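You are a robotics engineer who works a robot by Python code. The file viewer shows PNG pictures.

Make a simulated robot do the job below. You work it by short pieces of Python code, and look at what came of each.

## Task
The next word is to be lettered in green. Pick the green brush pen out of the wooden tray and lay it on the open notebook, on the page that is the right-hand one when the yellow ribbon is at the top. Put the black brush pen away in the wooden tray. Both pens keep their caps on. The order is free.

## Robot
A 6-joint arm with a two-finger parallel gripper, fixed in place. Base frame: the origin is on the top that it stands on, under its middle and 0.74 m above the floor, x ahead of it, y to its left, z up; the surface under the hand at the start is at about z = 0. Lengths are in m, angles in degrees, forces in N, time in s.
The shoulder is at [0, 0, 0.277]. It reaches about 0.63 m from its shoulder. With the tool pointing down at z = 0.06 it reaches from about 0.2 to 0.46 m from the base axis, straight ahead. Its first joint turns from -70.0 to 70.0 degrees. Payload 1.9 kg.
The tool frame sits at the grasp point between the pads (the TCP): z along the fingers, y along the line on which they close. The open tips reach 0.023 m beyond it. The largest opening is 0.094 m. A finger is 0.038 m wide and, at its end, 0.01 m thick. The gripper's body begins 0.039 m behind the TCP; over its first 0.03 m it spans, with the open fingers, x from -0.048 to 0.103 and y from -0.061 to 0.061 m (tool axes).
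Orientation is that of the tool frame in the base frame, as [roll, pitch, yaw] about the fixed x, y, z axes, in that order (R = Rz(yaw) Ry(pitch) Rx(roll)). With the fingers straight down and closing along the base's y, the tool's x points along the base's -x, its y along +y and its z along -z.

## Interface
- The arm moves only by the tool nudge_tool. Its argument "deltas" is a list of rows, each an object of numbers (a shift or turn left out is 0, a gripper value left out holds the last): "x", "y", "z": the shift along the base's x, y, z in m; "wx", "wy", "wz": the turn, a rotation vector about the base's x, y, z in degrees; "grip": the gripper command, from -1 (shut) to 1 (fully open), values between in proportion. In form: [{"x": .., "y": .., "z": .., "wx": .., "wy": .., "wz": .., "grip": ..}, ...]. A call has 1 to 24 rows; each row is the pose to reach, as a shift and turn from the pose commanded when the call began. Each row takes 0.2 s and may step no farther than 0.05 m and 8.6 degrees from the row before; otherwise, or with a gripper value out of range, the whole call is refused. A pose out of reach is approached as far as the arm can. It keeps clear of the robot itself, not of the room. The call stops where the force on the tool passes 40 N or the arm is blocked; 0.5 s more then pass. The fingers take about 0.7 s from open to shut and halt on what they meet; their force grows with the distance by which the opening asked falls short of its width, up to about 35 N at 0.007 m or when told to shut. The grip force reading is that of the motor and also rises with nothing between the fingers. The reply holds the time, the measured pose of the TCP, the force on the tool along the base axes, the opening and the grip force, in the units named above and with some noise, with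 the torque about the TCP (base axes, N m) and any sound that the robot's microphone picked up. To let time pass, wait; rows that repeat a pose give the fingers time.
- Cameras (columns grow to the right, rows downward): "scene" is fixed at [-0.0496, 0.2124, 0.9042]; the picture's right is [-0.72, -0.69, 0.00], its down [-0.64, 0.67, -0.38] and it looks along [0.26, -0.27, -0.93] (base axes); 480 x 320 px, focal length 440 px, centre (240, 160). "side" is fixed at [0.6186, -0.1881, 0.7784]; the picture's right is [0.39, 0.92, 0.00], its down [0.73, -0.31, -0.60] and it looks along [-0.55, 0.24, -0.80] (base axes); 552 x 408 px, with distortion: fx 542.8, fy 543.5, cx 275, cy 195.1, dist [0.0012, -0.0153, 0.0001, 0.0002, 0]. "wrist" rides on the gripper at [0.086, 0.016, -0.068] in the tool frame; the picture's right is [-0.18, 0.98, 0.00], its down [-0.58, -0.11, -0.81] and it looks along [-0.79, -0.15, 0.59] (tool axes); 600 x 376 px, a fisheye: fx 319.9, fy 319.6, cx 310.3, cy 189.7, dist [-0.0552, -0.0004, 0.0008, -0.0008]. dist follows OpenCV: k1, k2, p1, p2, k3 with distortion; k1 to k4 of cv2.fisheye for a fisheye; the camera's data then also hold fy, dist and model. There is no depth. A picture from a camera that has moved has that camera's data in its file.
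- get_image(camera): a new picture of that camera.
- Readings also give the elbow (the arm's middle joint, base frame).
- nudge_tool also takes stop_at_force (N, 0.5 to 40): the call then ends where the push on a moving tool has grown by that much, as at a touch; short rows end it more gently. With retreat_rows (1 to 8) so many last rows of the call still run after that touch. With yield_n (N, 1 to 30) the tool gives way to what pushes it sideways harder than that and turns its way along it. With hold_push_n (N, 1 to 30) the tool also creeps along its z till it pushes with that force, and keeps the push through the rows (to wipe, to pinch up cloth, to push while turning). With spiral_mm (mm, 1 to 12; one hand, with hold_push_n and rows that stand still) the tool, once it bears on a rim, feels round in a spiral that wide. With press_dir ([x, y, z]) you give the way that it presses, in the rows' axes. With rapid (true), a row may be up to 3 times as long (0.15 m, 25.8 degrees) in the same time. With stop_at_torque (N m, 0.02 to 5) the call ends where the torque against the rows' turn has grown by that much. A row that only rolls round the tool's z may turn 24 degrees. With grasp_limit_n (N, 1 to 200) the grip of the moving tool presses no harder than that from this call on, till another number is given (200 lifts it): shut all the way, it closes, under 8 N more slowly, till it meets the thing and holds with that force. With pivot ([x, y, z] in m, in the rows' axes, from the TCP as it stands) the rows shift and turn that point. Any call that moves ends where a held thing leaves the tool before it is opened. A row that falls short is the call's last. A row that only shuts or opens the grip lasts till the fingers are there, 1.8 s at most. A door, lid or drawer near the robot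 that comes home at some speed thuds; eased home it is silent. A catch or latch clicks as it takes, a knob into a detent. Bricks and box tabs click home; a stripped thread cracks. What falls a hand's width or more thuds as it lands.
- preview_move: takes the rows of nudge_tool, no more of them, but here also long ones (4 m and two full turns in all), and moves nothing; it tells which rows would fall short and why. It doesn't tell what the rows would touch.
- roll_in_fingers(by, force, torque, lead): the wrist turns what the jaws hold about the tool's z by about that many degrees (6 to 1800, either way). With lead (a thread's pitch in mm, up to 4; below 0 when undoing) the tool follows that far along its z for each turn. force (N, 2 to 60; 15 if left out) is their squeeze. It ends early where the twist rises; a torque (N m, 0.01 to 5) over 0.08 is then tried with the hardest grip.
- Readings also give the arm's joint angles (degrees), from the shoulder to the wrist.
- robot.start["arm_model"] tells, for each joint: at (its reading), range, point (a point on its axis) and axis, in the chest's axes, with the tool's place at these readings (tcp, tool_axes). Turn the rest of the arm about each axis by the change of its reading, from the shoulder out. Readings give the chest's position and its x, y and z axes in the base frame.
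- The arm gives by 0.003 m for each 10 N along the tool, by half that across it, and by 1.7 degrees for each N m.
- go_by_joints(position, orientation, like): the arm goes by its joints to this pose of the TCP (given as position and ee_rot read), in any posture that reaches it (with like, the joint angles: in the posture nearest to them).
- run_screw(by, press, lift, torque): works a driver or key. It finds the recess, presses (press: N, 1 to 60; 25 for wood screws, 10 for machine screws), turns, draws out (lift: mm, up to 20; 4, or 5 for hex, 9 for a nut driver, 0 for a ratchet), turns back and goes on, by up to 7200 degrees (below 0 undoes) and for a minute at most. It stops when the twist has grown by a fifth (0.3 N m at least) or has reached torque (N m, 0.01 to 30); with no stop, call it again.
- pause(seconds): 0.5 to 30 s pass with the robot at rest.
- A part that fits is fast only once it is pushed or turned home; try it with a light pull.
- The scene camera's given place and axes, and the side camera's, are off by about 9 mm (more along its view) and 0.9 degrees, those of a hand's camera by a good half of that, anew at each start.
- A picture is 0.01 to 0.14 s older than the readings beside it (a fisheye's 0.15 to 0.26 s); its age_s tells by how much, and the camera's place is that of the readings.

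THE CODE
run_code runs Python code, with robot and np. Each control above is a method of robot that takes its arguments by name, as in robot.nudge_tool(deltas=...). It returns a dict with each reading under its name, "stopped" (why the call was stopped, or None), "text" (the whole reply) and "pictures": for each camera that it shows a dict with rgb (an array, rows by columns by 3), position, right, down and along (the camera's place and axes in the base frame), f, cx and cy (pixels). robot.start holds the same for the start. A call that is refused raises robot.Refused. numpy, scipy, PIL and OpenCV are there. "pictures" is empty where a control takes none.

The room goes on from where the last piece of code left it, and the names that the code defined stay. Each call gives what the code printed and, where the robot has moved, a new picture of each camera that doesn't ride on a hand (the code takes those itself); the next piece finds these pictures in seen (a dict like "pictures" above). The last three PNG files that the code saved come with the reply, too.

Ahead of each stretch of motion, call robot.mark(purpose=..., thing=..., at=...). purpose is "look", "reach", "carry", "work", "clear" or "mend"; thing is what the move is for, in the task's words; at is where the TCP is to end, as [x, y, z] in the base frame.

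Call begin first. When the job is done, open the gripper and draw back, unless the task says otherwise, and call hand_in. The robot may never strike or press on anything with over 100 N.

Request:
begin()

```text
The code runs in /workdir/runs/start0.
time_s: 0.0
position: [0.2847, -0.1006, 0.2833]
ee_rot: [180.0, 0.0, 180.0]
force: [-0.4, 0.2, 0.1]
moment: [-0.01, -0.03, -0.03]
finger_gap: 0.094
grip_force: 0.0
joint angles: [19.4, 19.3, 0.0, 95.4, -21.7, 77.1, -41.1]
elbow: [0.1034, -0.039, 0.5105]
chest position: [0.0001, -0.0005, 0.2771]
chest axes: [[1.0, 0.0004, 0.0], [-0.0004, 1.0, 0.0], [0.0, 0.0, 1.0]]
at 0 s; pictures: scene, side
```

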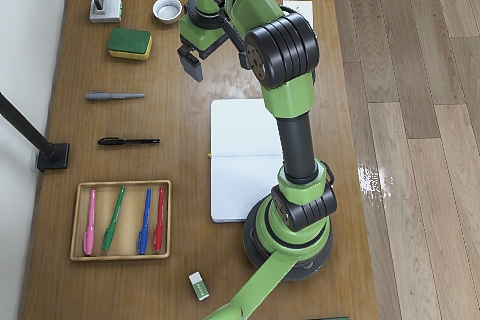

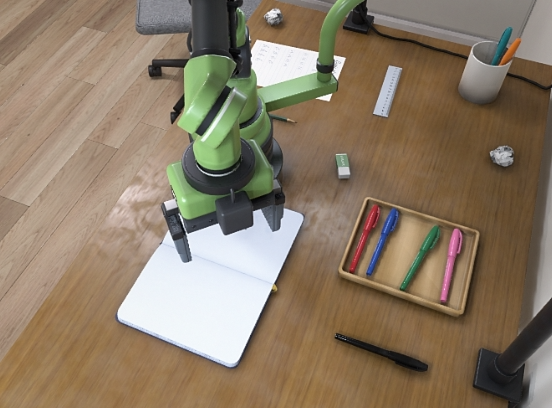

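```python
import cv2, json
from PIL import Image
print(robot.start.keys())
for k,v in robot.start.items():
    if k!='pictures': print(k, v)
for k,p in robot.start['pictures'].items():
    print(k,{a:(b if a!='rgb' else b.shape) for a,b in p.items()})
def save(rgb,name,s=3,box=None):
    im=Image.fromarray(np.asarray(rgb).astype(np.uint8))
    if box: im=im.crop(box)
    im=im.resize((int(im.width*s),int(im.height*s)),Image.LANCZOS); im.save(name)
P0=robot.start['pictures']
save(P0['scene']['rgb'],'scene.png',3)
save(P0['side']['rgb'],'side.png',3)
w=robot.get_image(camera='wrist')
print(w.keys())
```

```text
dict_keys(['stopped', 'text', 'time_s', 'position', 'ee_rot', 'force', 'moment', 'finger_gap', 'grip_force', 'joint angles', 'elbow', 'chest position', 'chest axes', 'pictures', 'arm_model'])
stopped None
text time_s: 0.0
position: [0.2847, -0.1006, 0.2833]
ee_rot: [180.0, 0.0, 180.0]
force: [-0.4, 0.2, 0.1]
moment: [-0.01, -0.03, -0.03]
finger_gap: 0.094
grip_force: 0.0
joint angles: [19.4, 19.3, 0.0, 95.4, -21.7, 77.1, -41.1]
elbow: [0.1034, -0.039, 0.5105]
chest position: [0.0001, -0.0005, 0.2771]
chest axes: [[1.0, 0.0004, 0.0], [-0.0004, 1.0, 0.0], [0.0, 0.0, 1.0]]
time_s 0.0
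position [0.2847, -0.1006, 0.2833]
ee_rot [180.0, 0.0, 180.0]
force [-0.4, 0.2, 0.1]
moment [-0.01, -0.03, -0.03]
finger_gap 0.094
grip_force 0.0
joint angles [19.4, 19.3, 0.0, 95.4, -21.7, 77.1, -41.1]
elbow [0.1034, -0.039, 0.5105]
chest position [0.0001, -0.0005, 0.2771]
chest axes [[1.0, 0.0004, 0.0], [-0.0004, 1.0, 0.0], [0.0, 0.0, 1.0]]
arm_model {'at': [19.4, 19.26, 0.0, 95.4, -21.74, 77.12, -41.14], 'range': [[-68.0, 68.0], [-84.0, 118.0], [0.0, 0.0], [2.0, 147.0], [-164.0, 164.0], [-164.0, 164.0], [-172.0, 172.0]], 'point': [[0.0, 0.0, -0.107], [0.0, 0.0, 0.0], [0.024, -0.0085, 0.073], [0.1018, -0.0359, 0.2352], [0.1669, -0.0588, 0.2303], [0.2849, -0.1003, 0.1729], [0.2849, -0.1003, 0.1129]], 'axis': [[0.0, 0.0, -1.0], [0.3322, 0.9432, 0.0], [0.0, 0.0, 0.0], [0.3322, 0.9432, 0.0], [0.8572, -0.3019, -0.4171], [0.5698, 0.6521, -0.5001], [0.0002, -0.0001, -1.0]], 'slides': [False, False, False, False, False, False, False], 'tcp': [0.2849, -0.1004, 0.0059], 'tool_axes': [[-1.0, 0.0, -0.0002], [0.0, 1.0, -0.0001], [0.0002, -0.0001, -1.0]]}
scene {'position': array([-0.0496,  0.2124,  0.9042]), 'right': array([-0.7224, -0.6915,  0.    ]), 'down': array([-0.6401,  0.6687, -0.3783]), 'along': array([ 0.2616, -0.2733, -0.9257]), 'f': 439.6, 'cx': 240.0, 'cy': 160.0, 'age_s': 0.116, 'rgb': (320, 480, 3)}
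wrist {'position': array([ 0.1981, -0.0844,  0.3524]), 'right': array([1.844e-01, 9.829e-01, 8.000e-04]), 'down': array([ 0.5812, -0.1097,  0.8063]), 'along': array([ 0.7926, -0.1482, -0.5915]), 'f': 319.9, 'cx': 310.3, 'cy': 189.7, 'fy': 319.6, 'dist': array([-0.0552, -0.0004,  0.0008, -0.0008]), 'model': 'fisheye', 'age_s': 0.202, 'rgb': (376, 600, 3)}
side {'position': array([ 0.6186, -0.1881,  0.7784]), 'right': array([0.3944, 0.919 , 0.    ]), 'down': array([ 0.7338, -0.3149, -0.602 ]), 'along': array([-0.5532,  0.2374, -0.7985]), 'f': 542.8, 'cx': 275.0, 'cy': 195.1, 'fy': 543.5, 'dist': array([ 0.0012, -0.0153,  0.0001,  0.0002,  0.    ]), 'model': 'radial', 'age_s': 0.126, 'rgb': (408, 552, 3)}
dict_keys(['stopped', 'text', 'taken', 'pictures'])
at 0 s; pictures: scene.png, side.png
```

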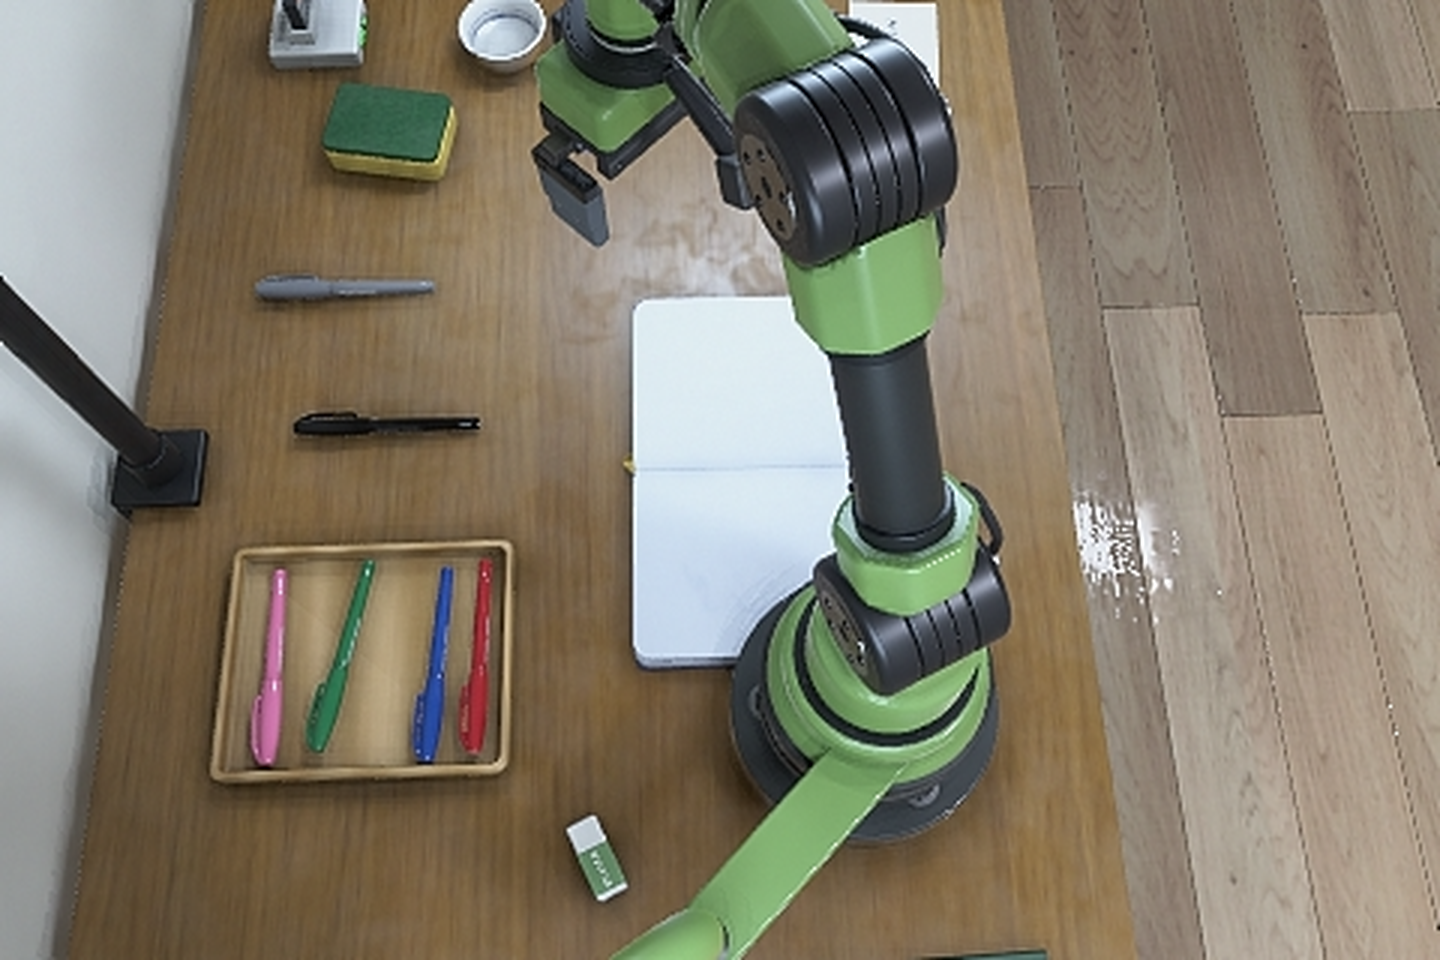

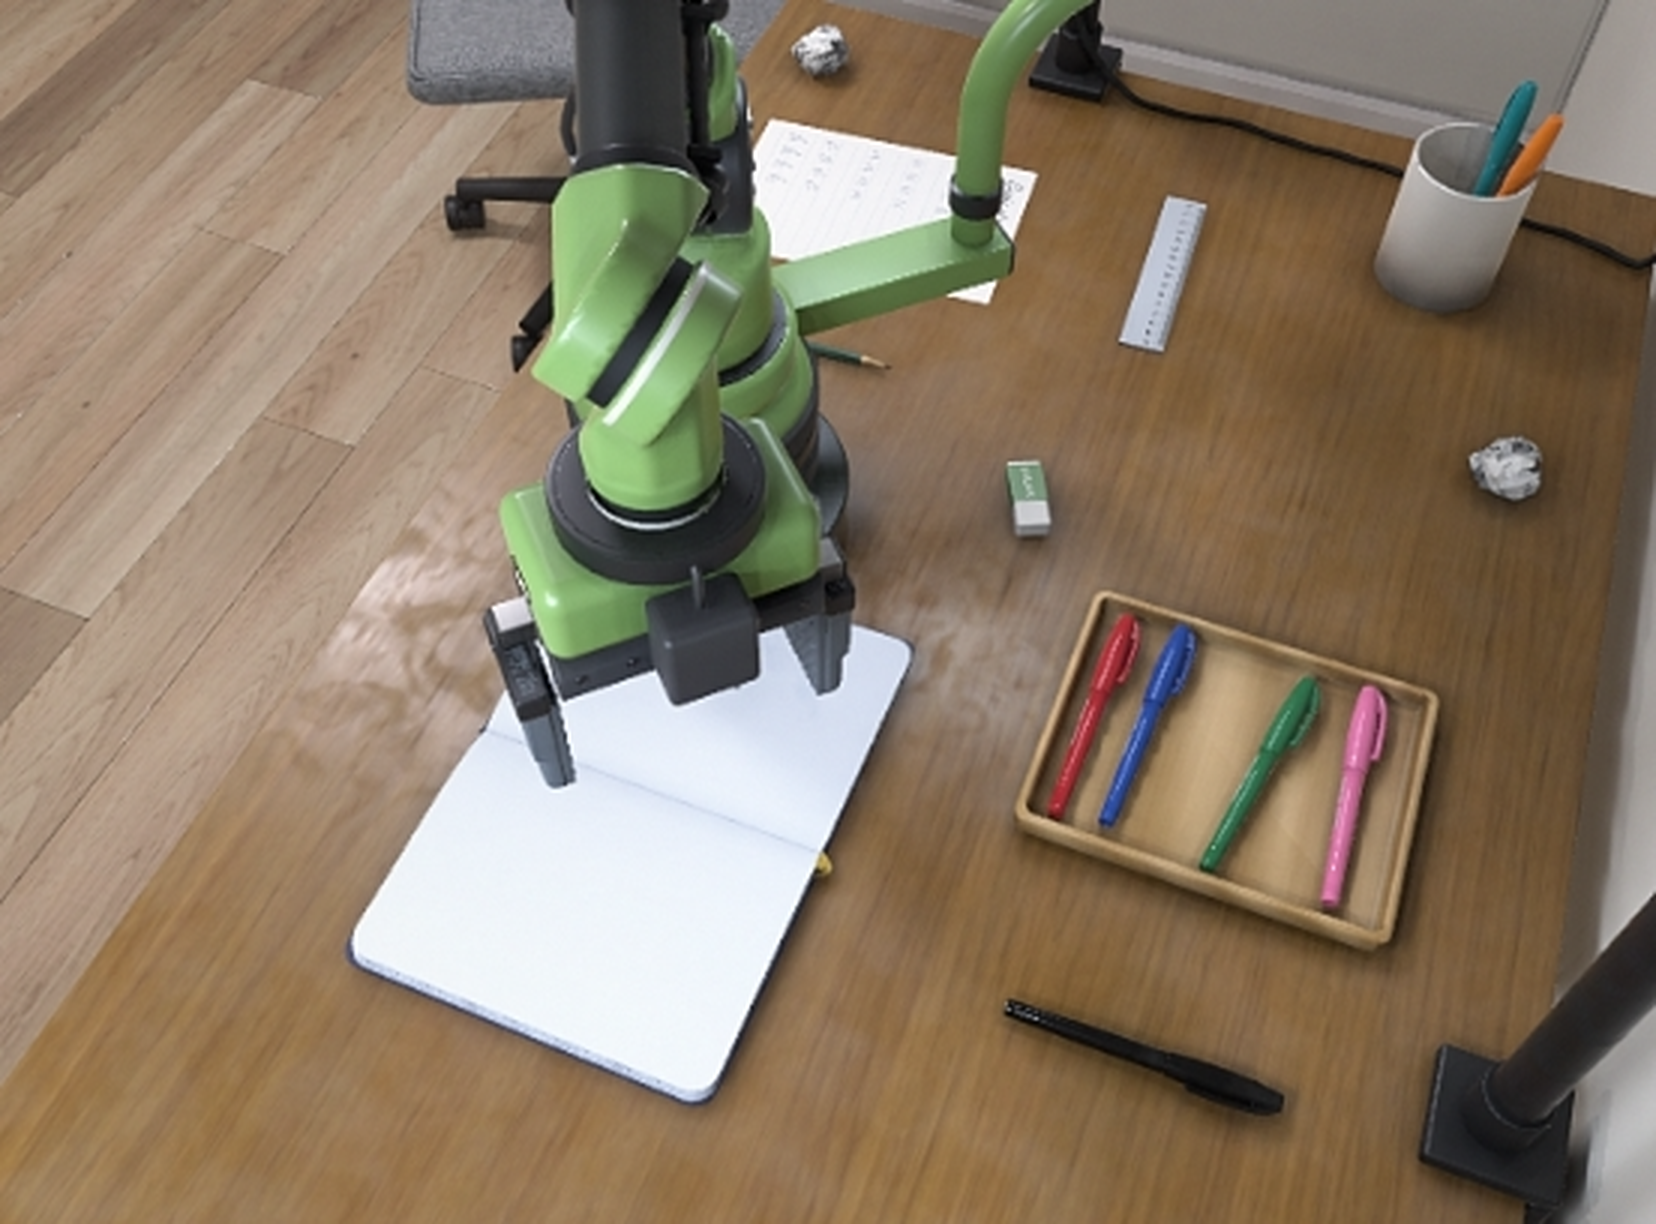

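```python
def ray(p,u,v):
    K=np.array([[p['f'],0,p['cx']],[0,p.get('fy',p['f']),p['cy']],[0,0,1.]])
    pt=np.array([[[u,v]]],float)
    if p.get('model')=='fisheye':
        n=cv2.fisheye.undistortPoints(pt,K,np.array(p['dist'],float))[0,0]
    elif 'dist' in p:
        n=cv2.undistortPoints(pt,K,np.array(p['dist'],float))[0,0]
    else: n=np.array([(u-p['cx'])/p['f'],(v-p['cy'])/p['f']])
    d=n[0]*np.array(p['right'])+n[1]*np.array(p['down'])+np.array(p['along'])
    return np.array(p['position']),d/np.linalg.norm(d)
def onz(p,u,v,z=0):
    o,d=ray(p,u,v); return o+d*(z-o[2])/d[2]
def proj(p,X):
    X=np.atleast_2d(np.array(X,float))
    R=np.array([p['right'],p['down'],p['along']]); c=(X-np.array(p['position']))@R.T
    K=np.array([[p['f'],0,p['cx']],[0,p.get('fy',p['f']),p['cy']],[0,0,1.]])
    if p.get('model')=='fisheye':
        return cv2.fisheye.projectPoints(c[None],np.zeros(3),np.zeros(3),K,np.array(p['dist'],float))[0][0]
    return cv2.projectPoints(c,np.zeros(3),np.zeros(3),K,np.array(p.get('dist',np.zeros(5)),float))[0][:,0]
def tri(*rs):
    A=np.zeros((3,3));b=np.zeros(3)
    for o,d in rs:
        M=np.eye(3)-np.outer(d,d);A+=M;b+=M@o
    X=np.linalg.solve(A,b)
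    return X,[np.linalg.norm(np.cross(X-o,d)) for o,d in rs]
np.set_printoptions(precision=4,suppress=True)
sc,sd=P0['scene'],P0['side']
pts={'green_tail':((368,561),(1207,868)),'green_cap':((316,751),(1312,678)),
'black_tail':((480,424),(1006,1008)),'black_cap':((294,426),(1283,1104)),
'pink_tail':((280,570),(1330,906)),'pink_cap':((264,765),(1372,686)),
'blue_tail':((447,568),(1106,824)),'blue_cap':((425,761),(1186,626)),
'red_tail':((486,560),(1055,816)),'red_cap':((472,754),(1129,615)),
'ribbon':((629,465),(824,864)),
'trayA':((512,543),(1019,815)),'trayB':((238,547),(1387,938)),'trayC':((213,777),(1437,694)),'trayD':((505,769),(1101,594)),
'nb_far':((636,301),(714,1094)),'nb_near':((637,654),(910,641)),'spine':((636,469),(818,853))}
for k,(a,b) in pts.items():
    a=(np.array(a)+.5)/3-.5;b=(np.array(b)+.5)/3-.5
    X,e=tri(ray(sc,*a),ray(sd,*b))
    print(k,X,np.round(e,4),onz(sc,*a,0.005),onz(sd,*b,0.005))
for k,b in {'nbfar2':(350,948),'spine2':(487,731)}.items():
    b=(np.array(b)+.5)/3-.5; print(k,onz(sd,*b,0.01))
save(w['pictures']['wrist']['rgb'],'wrist.png',2.5)
save(sd['rgb'],'side_z.png',7,(320,185,500,385))
save(sc['rgb'],'scene_z.png',7,(60,80,230,270))
```

```text
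green_tail [0.3377 0.1598 0.0088] [0.0092 0.0092] [0.3448 0.1672 0.005 ] [0.3322 0.153  0.005 ]
green_cap [0.259  0.2735 0.0128] [0.0076 0.0076] [0.2663 0.2805 0.005 ] [0.2523 0.2708 0.005 ]
black_tail [0.3631 0.0298 0.0024] [0.0096 0.0096] [0.367  0.0385 0.005 ] [0.3593 0.0206 0.005 ]
black_cap [0.4595 0.1287 0.0067] [0.0093 0.0093] [0.4664 0.136  0.005 ] [0.4549 0.1208 0.005 ]
pink_tail [0.3799 0.2083 0.0049] [0.0085 0.0085] [0.3852 0.2153 0.005 ] [0.3762 0.2001 0.005 ]
pink_cap [0.2767 0.3031 0.0118] [0.0084 0.0084] [0.2844 0.3109 0.005 ] [0.2704 0.2991 0.005 ]
blue_tail [0.2937 0.124  0.0078] [0.0092 0.0092] [0.2999 0.1315 0.005 ] [0.2884 0.1169 0.005 ]
blue_cap [0.2006 0.2266 0.0137] [0.0082 0.0082] [0.2077 0.2337 0.005 ] [0.1923 0.2236 0.005 ]
red_tail [0.2785 0.1009 0.0075] [0.0088 0.0088] [0.2841 0.1081 0.005 ] [0.2733 0.0941 0.005 ]
red_cap [0.1811 0.2009 0.0135] [0.009 0.009] [0.1882 0.2085 0.005 ] [0.1723 0.197  0.005 ]
ribbon [ 0.257  -0.0233  0.0078] [0.0099 0.0099] [ 0.2626 -0.0152  0.005 ] [ 0.2506 -0.0313  0.005 ]
trayA [0.2728 0.0807 0.0135] [0.008 0.008] [0.2802 0.0863 0.005 ] [0.2651 0.0766 0.005 ]
trayB [0.4095 0.2185 0.0165] [0.008 0.008] [0.4208 0.2252 0.005 ] [0.4028 0.2168 0.005 ]
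trayC [0.2953 0.3325 0.0122] [0.0074 0.0074] [0.3029 0.3398 0.005 ] [0.2894 0.3299 0.005 ]
trayD [0.1591 0.1935 0.0107] [0.0076 0.0076] [0.1645 0.1999 0.005 ] [0.1523 0.1894 0.005 ]
nb_far [ 0.3499 -0.1216  0.0132] [0.0086 0.0086] [ 0.3573 -0.1168  0.005 ] [ 0.3426 -0.1284  0.005 ]
nb_near [0.1497 0.0754 0.0156] [0.0092 0.0092] [0.1566 0.0819 0.005 ] [0.1385 0.071  0.005 ]
spine [ 0.2505 -0.0241  0.0093] [0.0098 0.0098] [ 0.2565 -0.0165  0.005 ] [ 0.2434 -0.0317  0.005 ]
nbfar2 [ 0.2017 -0.2715  0.01  ]
spine2 [ 0.1043 -0.1718  0.01  ]
at 0 s; pictures: wrist.png, side_z.png, scene_z.png
```

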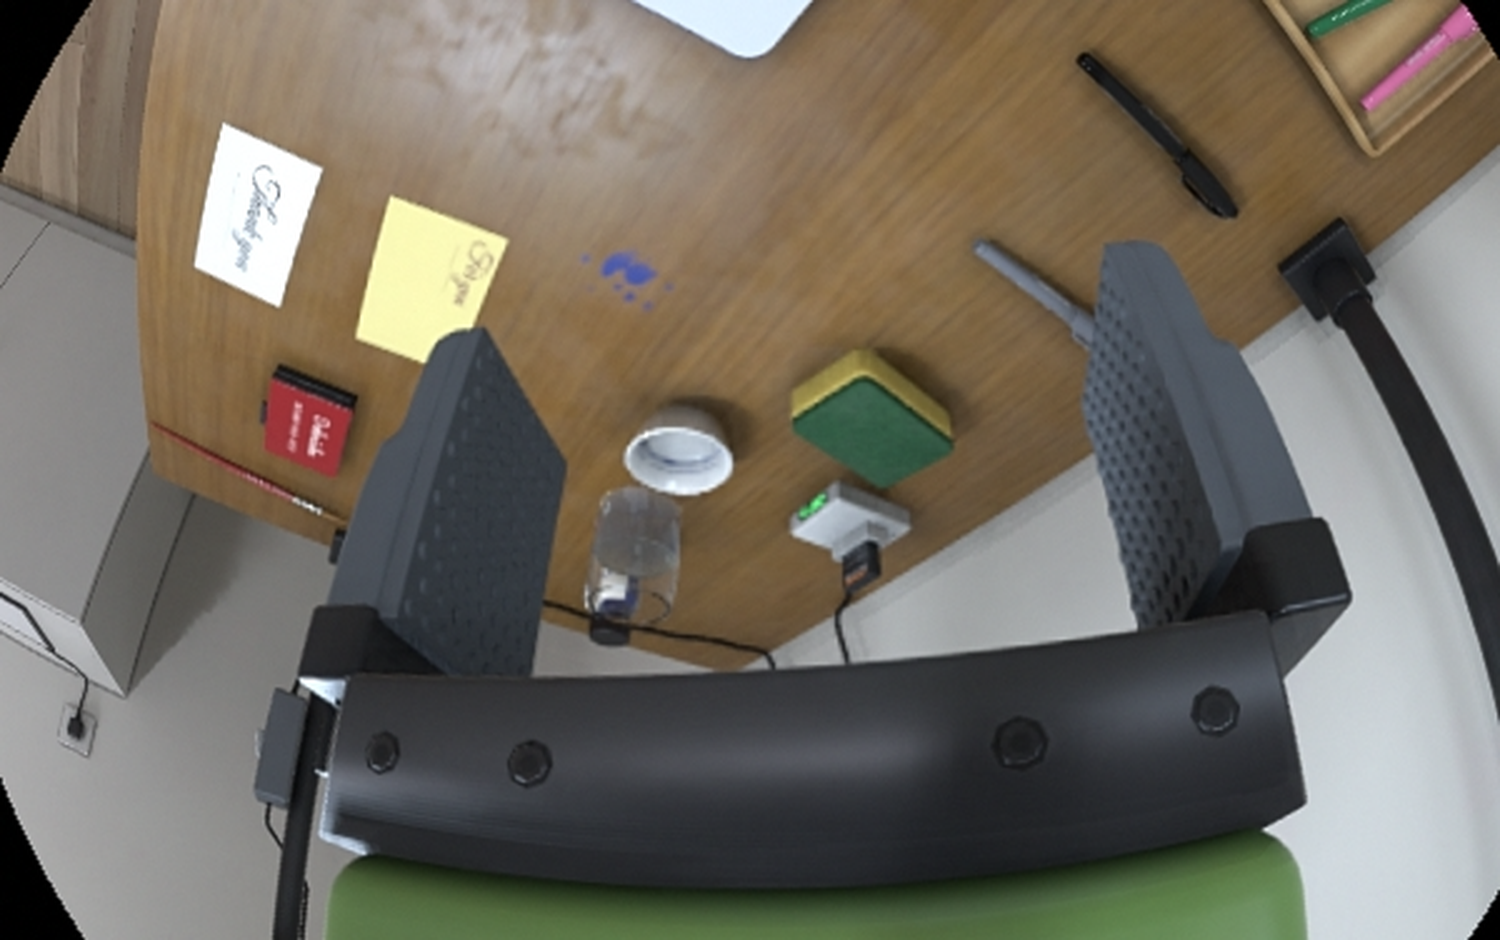

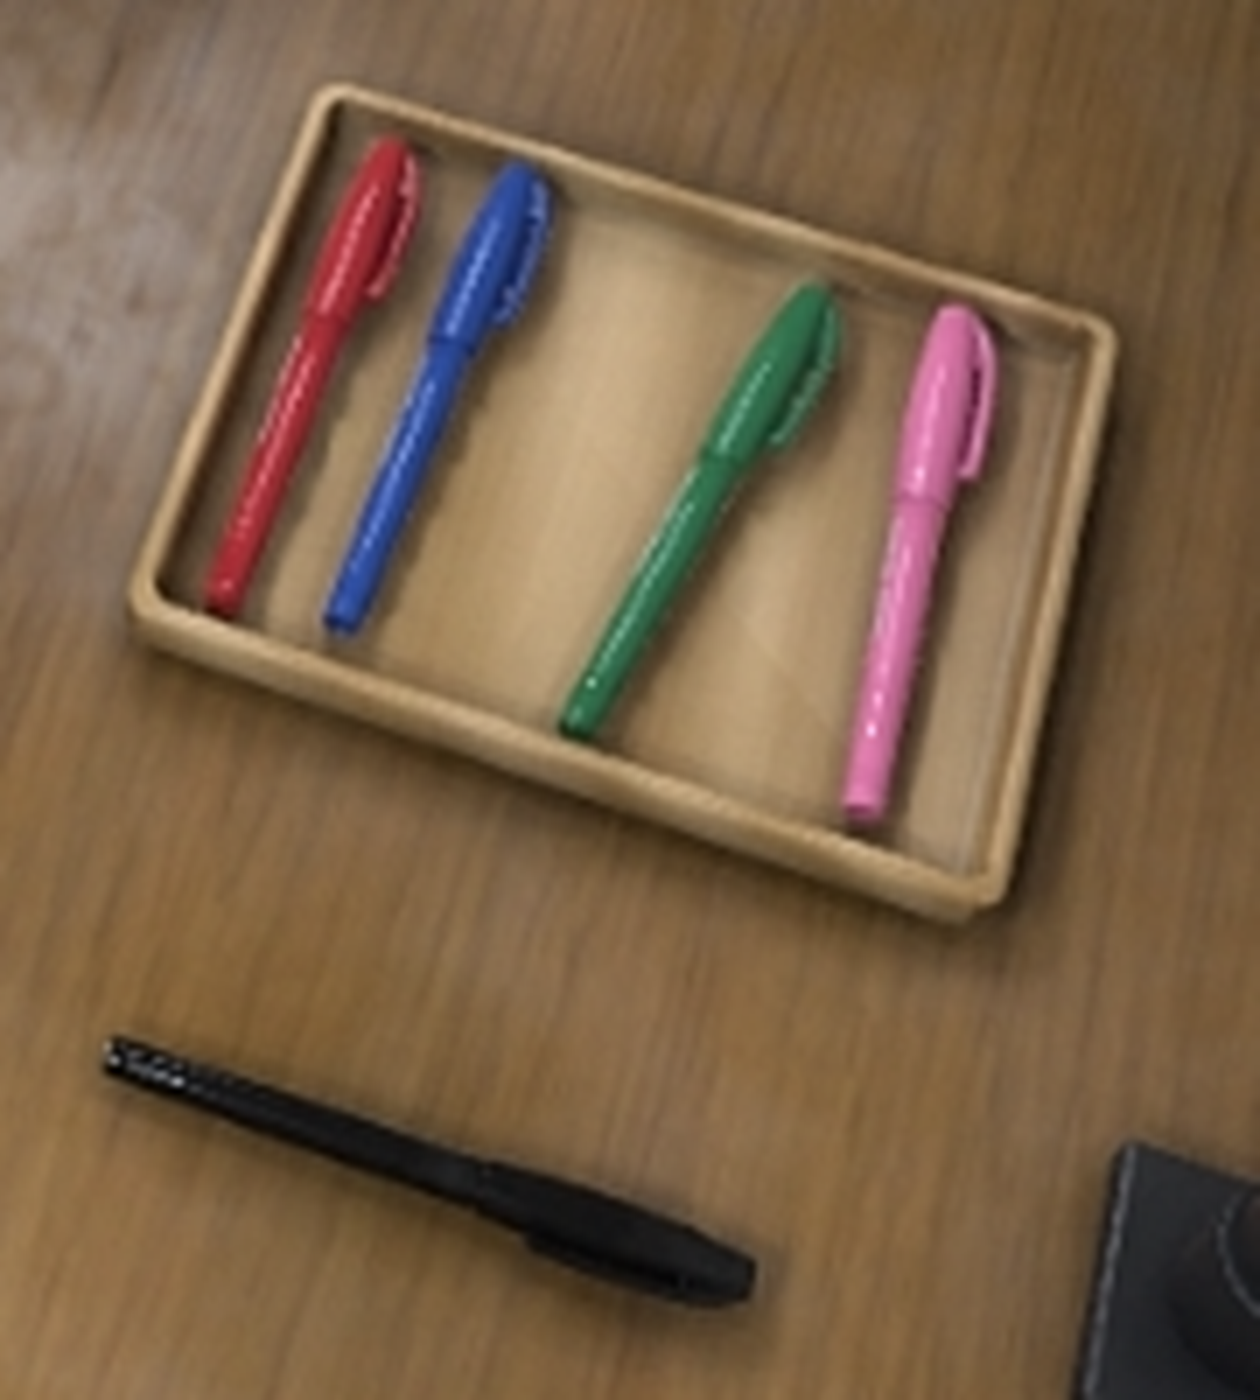

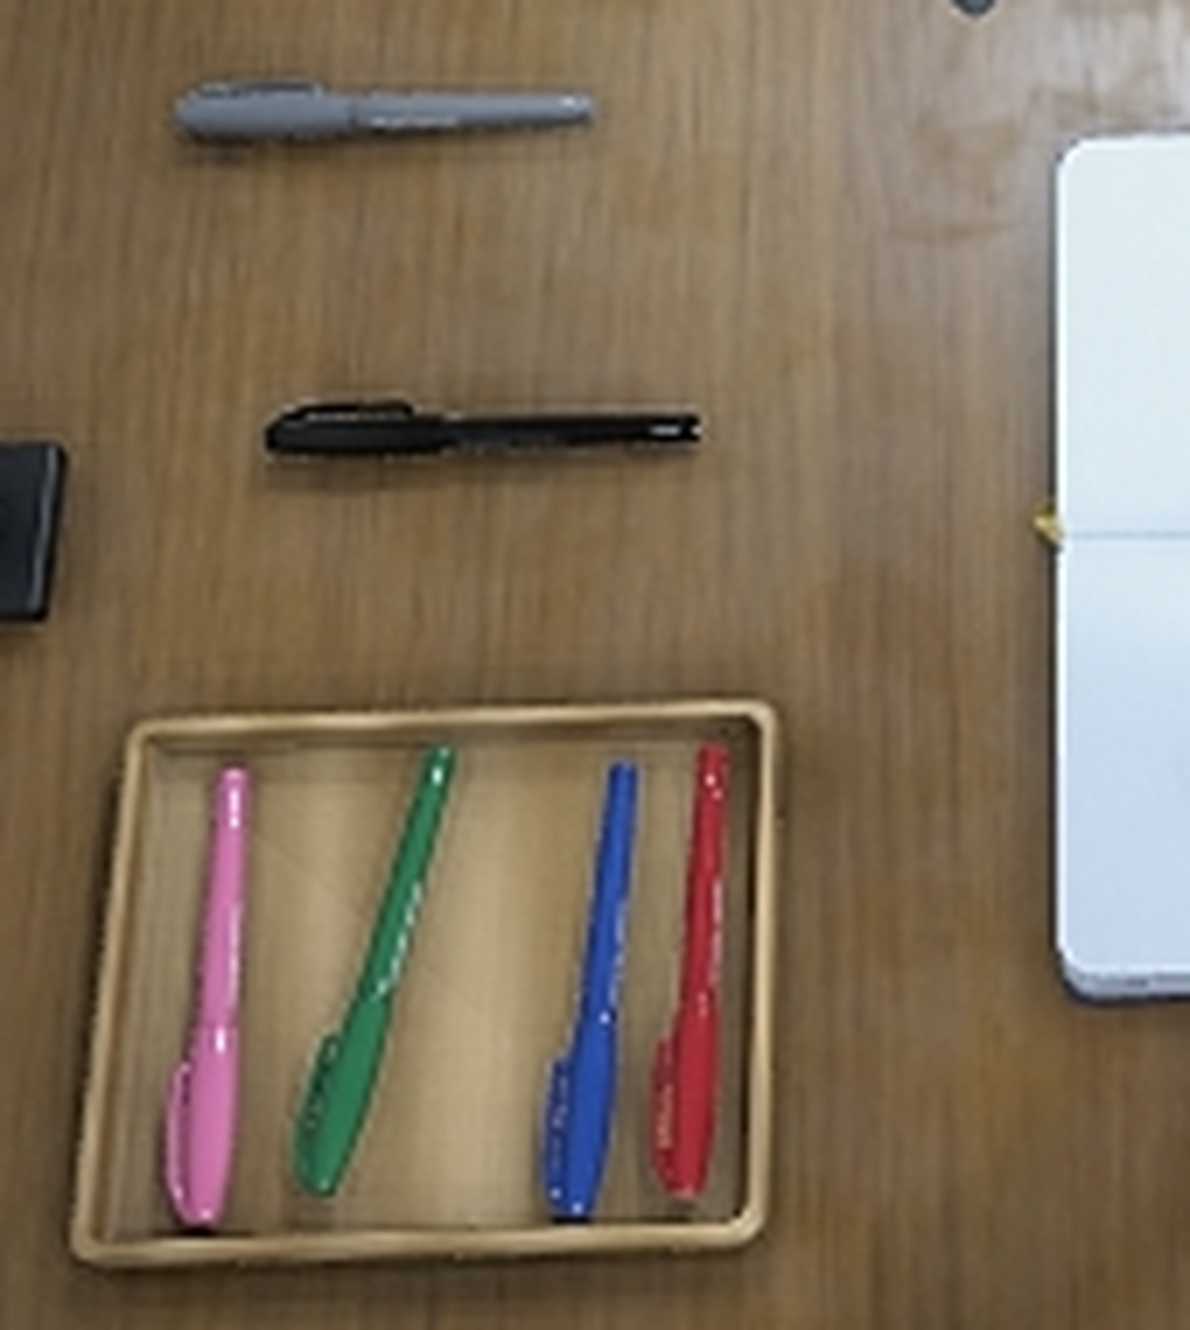

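```python
from scipy.spatial.transform import Rotation as Rot
from PIL import ImageDraw
def Rm(rpy): return Rot.from_euler('xyz',rpy,degrees=True).as_matrix()
def avg(cam,n=6):
    ps=[robot.get_image(camera=cam)['pictures'][cam] for _ in range(n)]
    p=dict(ps[-1]); p['rgb']=np.mean([q['rgb'].astype(float) for q in ps],0); return p
A0={c:avg(c) for c in ('scene','side','wrist')}
def view(p,name,box,s,pts=None,lines=None,grid=10,gamma=1.0):
    rgb=(255*(np.clip(p['rgb'],0,255)/255.)**gamma).astype(np.uint8)
    im=Image.fromarray(rgb).crop(box); im=im.resize((int(im.width*s),int(im.height*s)),Image.BICUBIC)
    d=ImageDraw.Draw(im)
    T=lambda u,v:((u+.5-box[0])*s,(v+.5-box[1])*s)
    if grid:
        for u in range((box[0]//grid+1)*grid,box[2],grid):
            x,_=T(u,0); d.line([(x,0),(x,8)],fill='yellow'); d.text((x+2,8),str(u),fill='yellow')
        for v in range((box[1]//grid+1)*grid,box[3],grid):
            _,y=T(0,v); d.line([(0,y),(8,y)],fill='yellow'); d.text((10,y-5),str(v),fill='yellow')
    if pts is not None:
        for u,v in pts:
            x,y=T(u,v); d.line([(x-5,y),(x+5,y)],fill='red'); d.line([(x,y-5),(x,y+5)],fill='red')
    for L in (lines or []):
        d.line([T(*q) for q in L],fill='cyan')
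    if name: im.save(name)
    return im
tcp=np.array(robot.start['position']);R0=Rm(robot.start['ee_rot'])
def tips(tcp,R,gap,hw=0.007):
    L=[]
    for s in(-1,1):
        q=np.array([[hw,s*gap/2,.023],[-hw,s*gap/2,.023],[-hw,s*(gap/2+.01),.023],[hw,s*(gap/2+.01),.023],[hw,s*gap/2,.023]])
        L.append(tcp+q@R.T)
    return L
L=tips(tcp,R0,.094)
view(A0['side'],'a.png',(150,170,300,275),9,lines=[proj(A0['side'],l) for l in L],gamma=.7)
th=np.linspace(0,2*np.pi,90)
C=[np.c_[r*np.cos(th),r*np.sin(th),0*th+z] for r,z in((.09,0),)]
view(A0['scene'],'b.png',(160,20,350,290),5,lines=[proj(A0['scene'],l) for l in L+C],gamma=.7)
view(A0['wrist'],'c.png',(110,60,560,300),3.5,lines=[proj(A0['wrist'],l) for l in L],gamma=.7,grid=20)
```

```text
at 0 s; pictures: a.png, b.png, c.png
```

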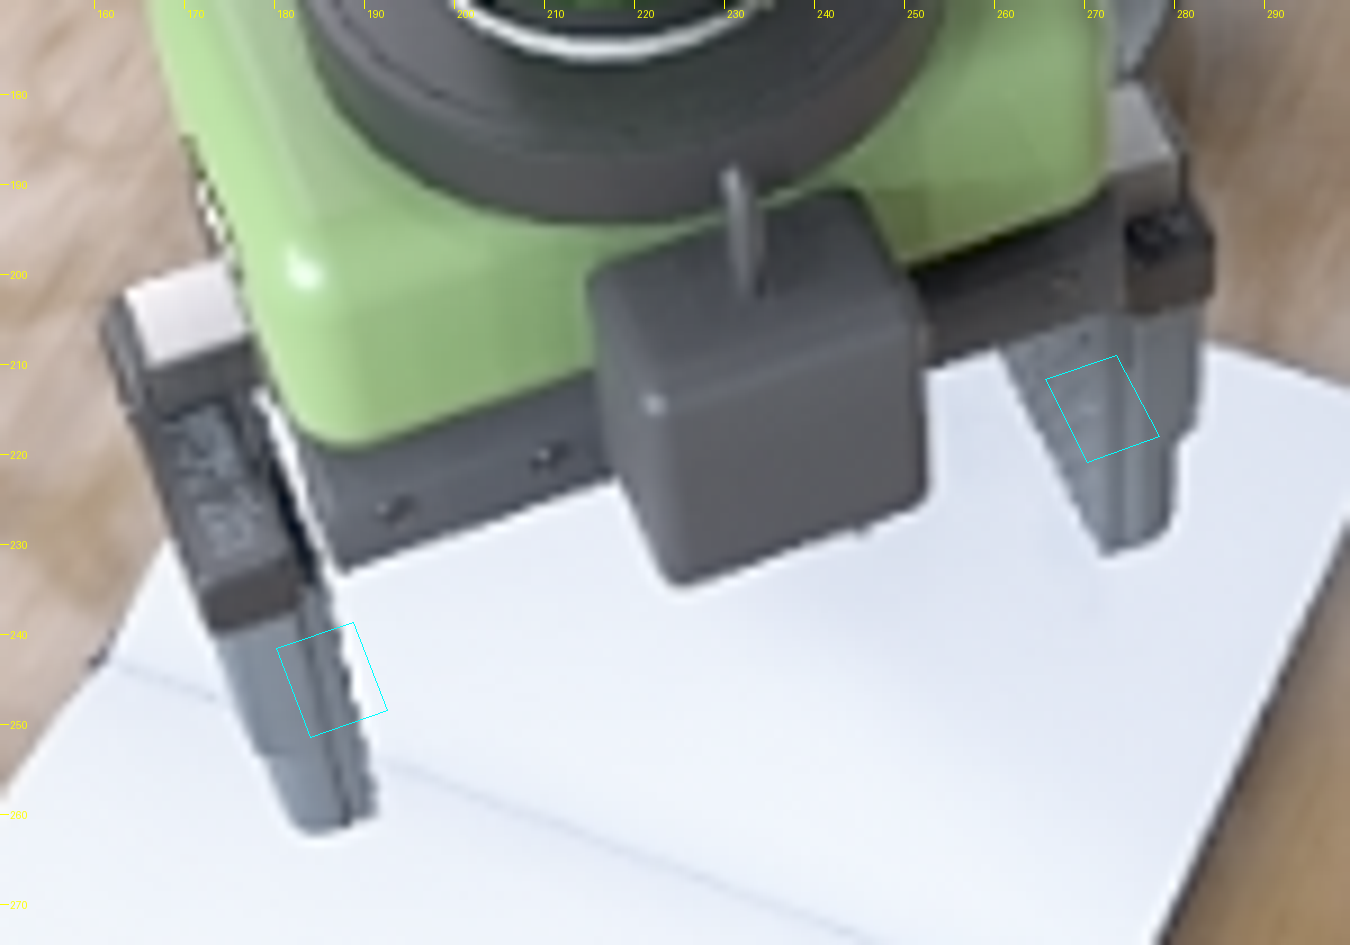

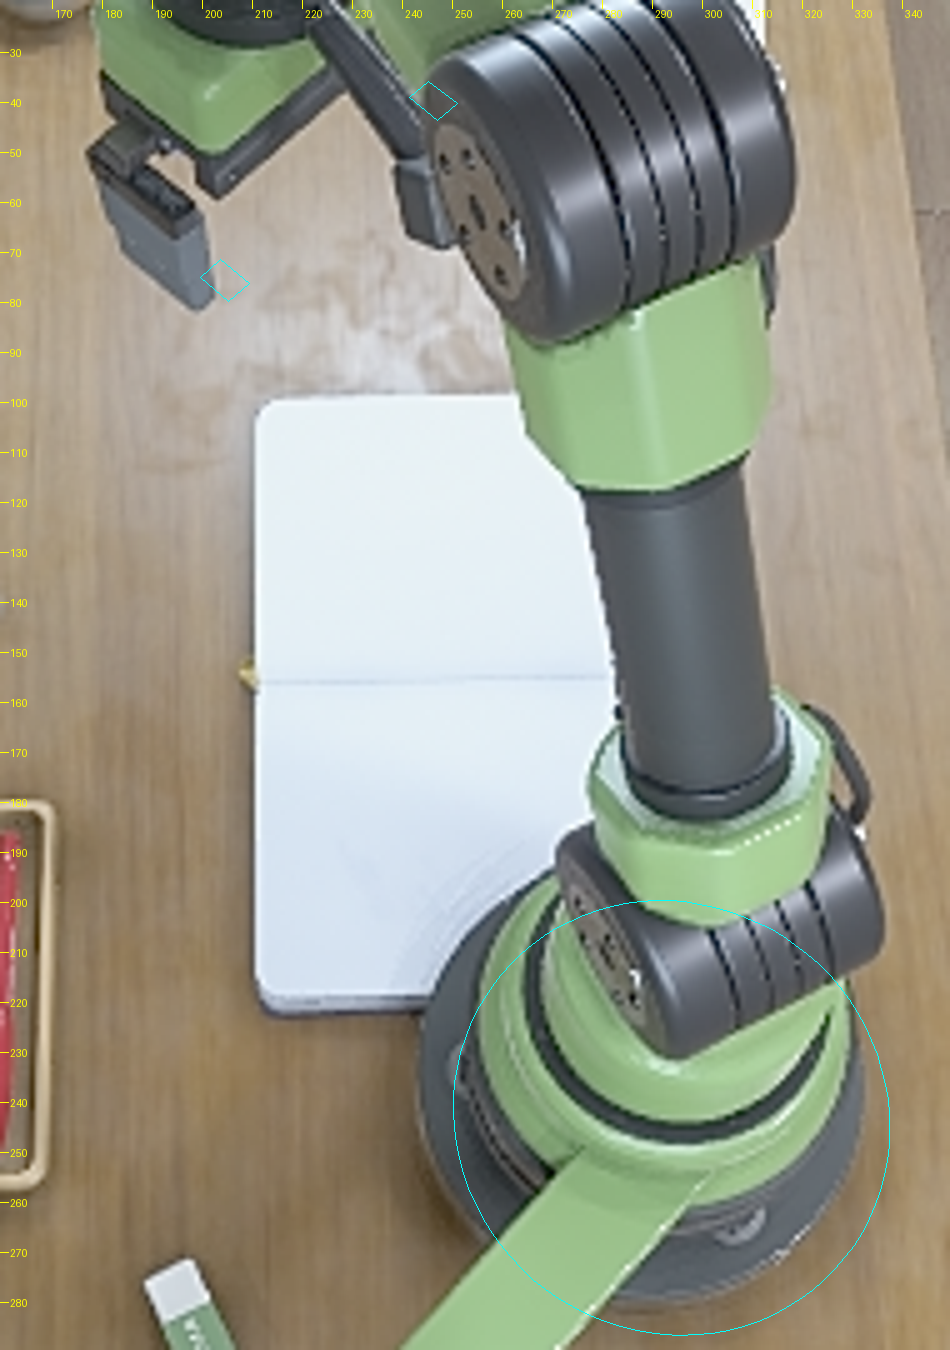

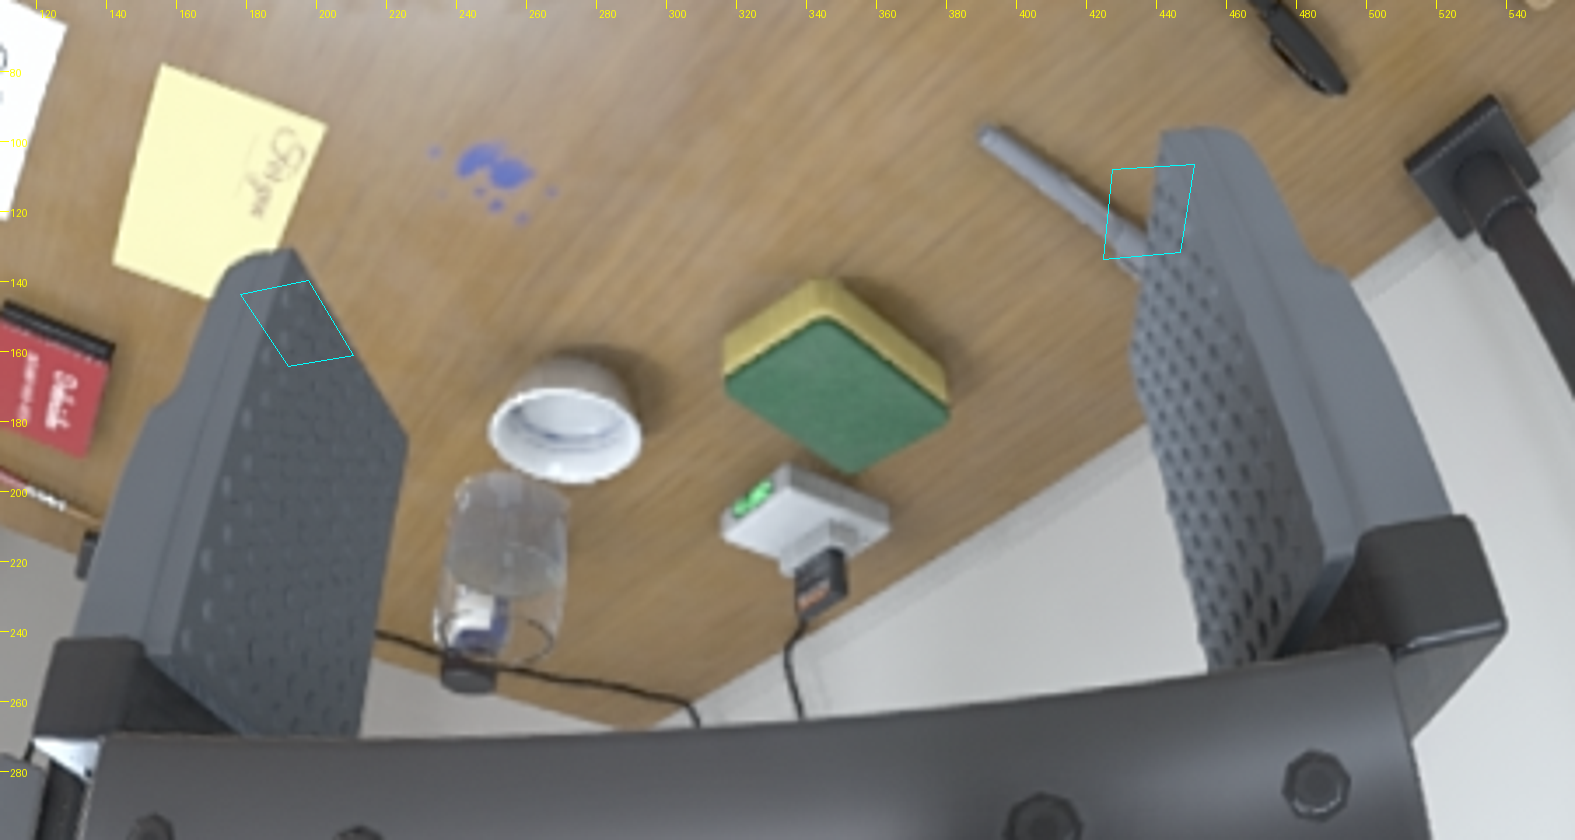

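```python
view(A0['scene'],'a.png',(30,80,225,275),7,gamma=.8)
view(A0['side'],'b.png',(325,185,535,408),6.5,gamma=.8)
view(A0['wrist'],'c.png',(380,0,600,140),7,gamma=.8)
```

```text
at 0 s; pictures: a.png, b.png, c.png
```

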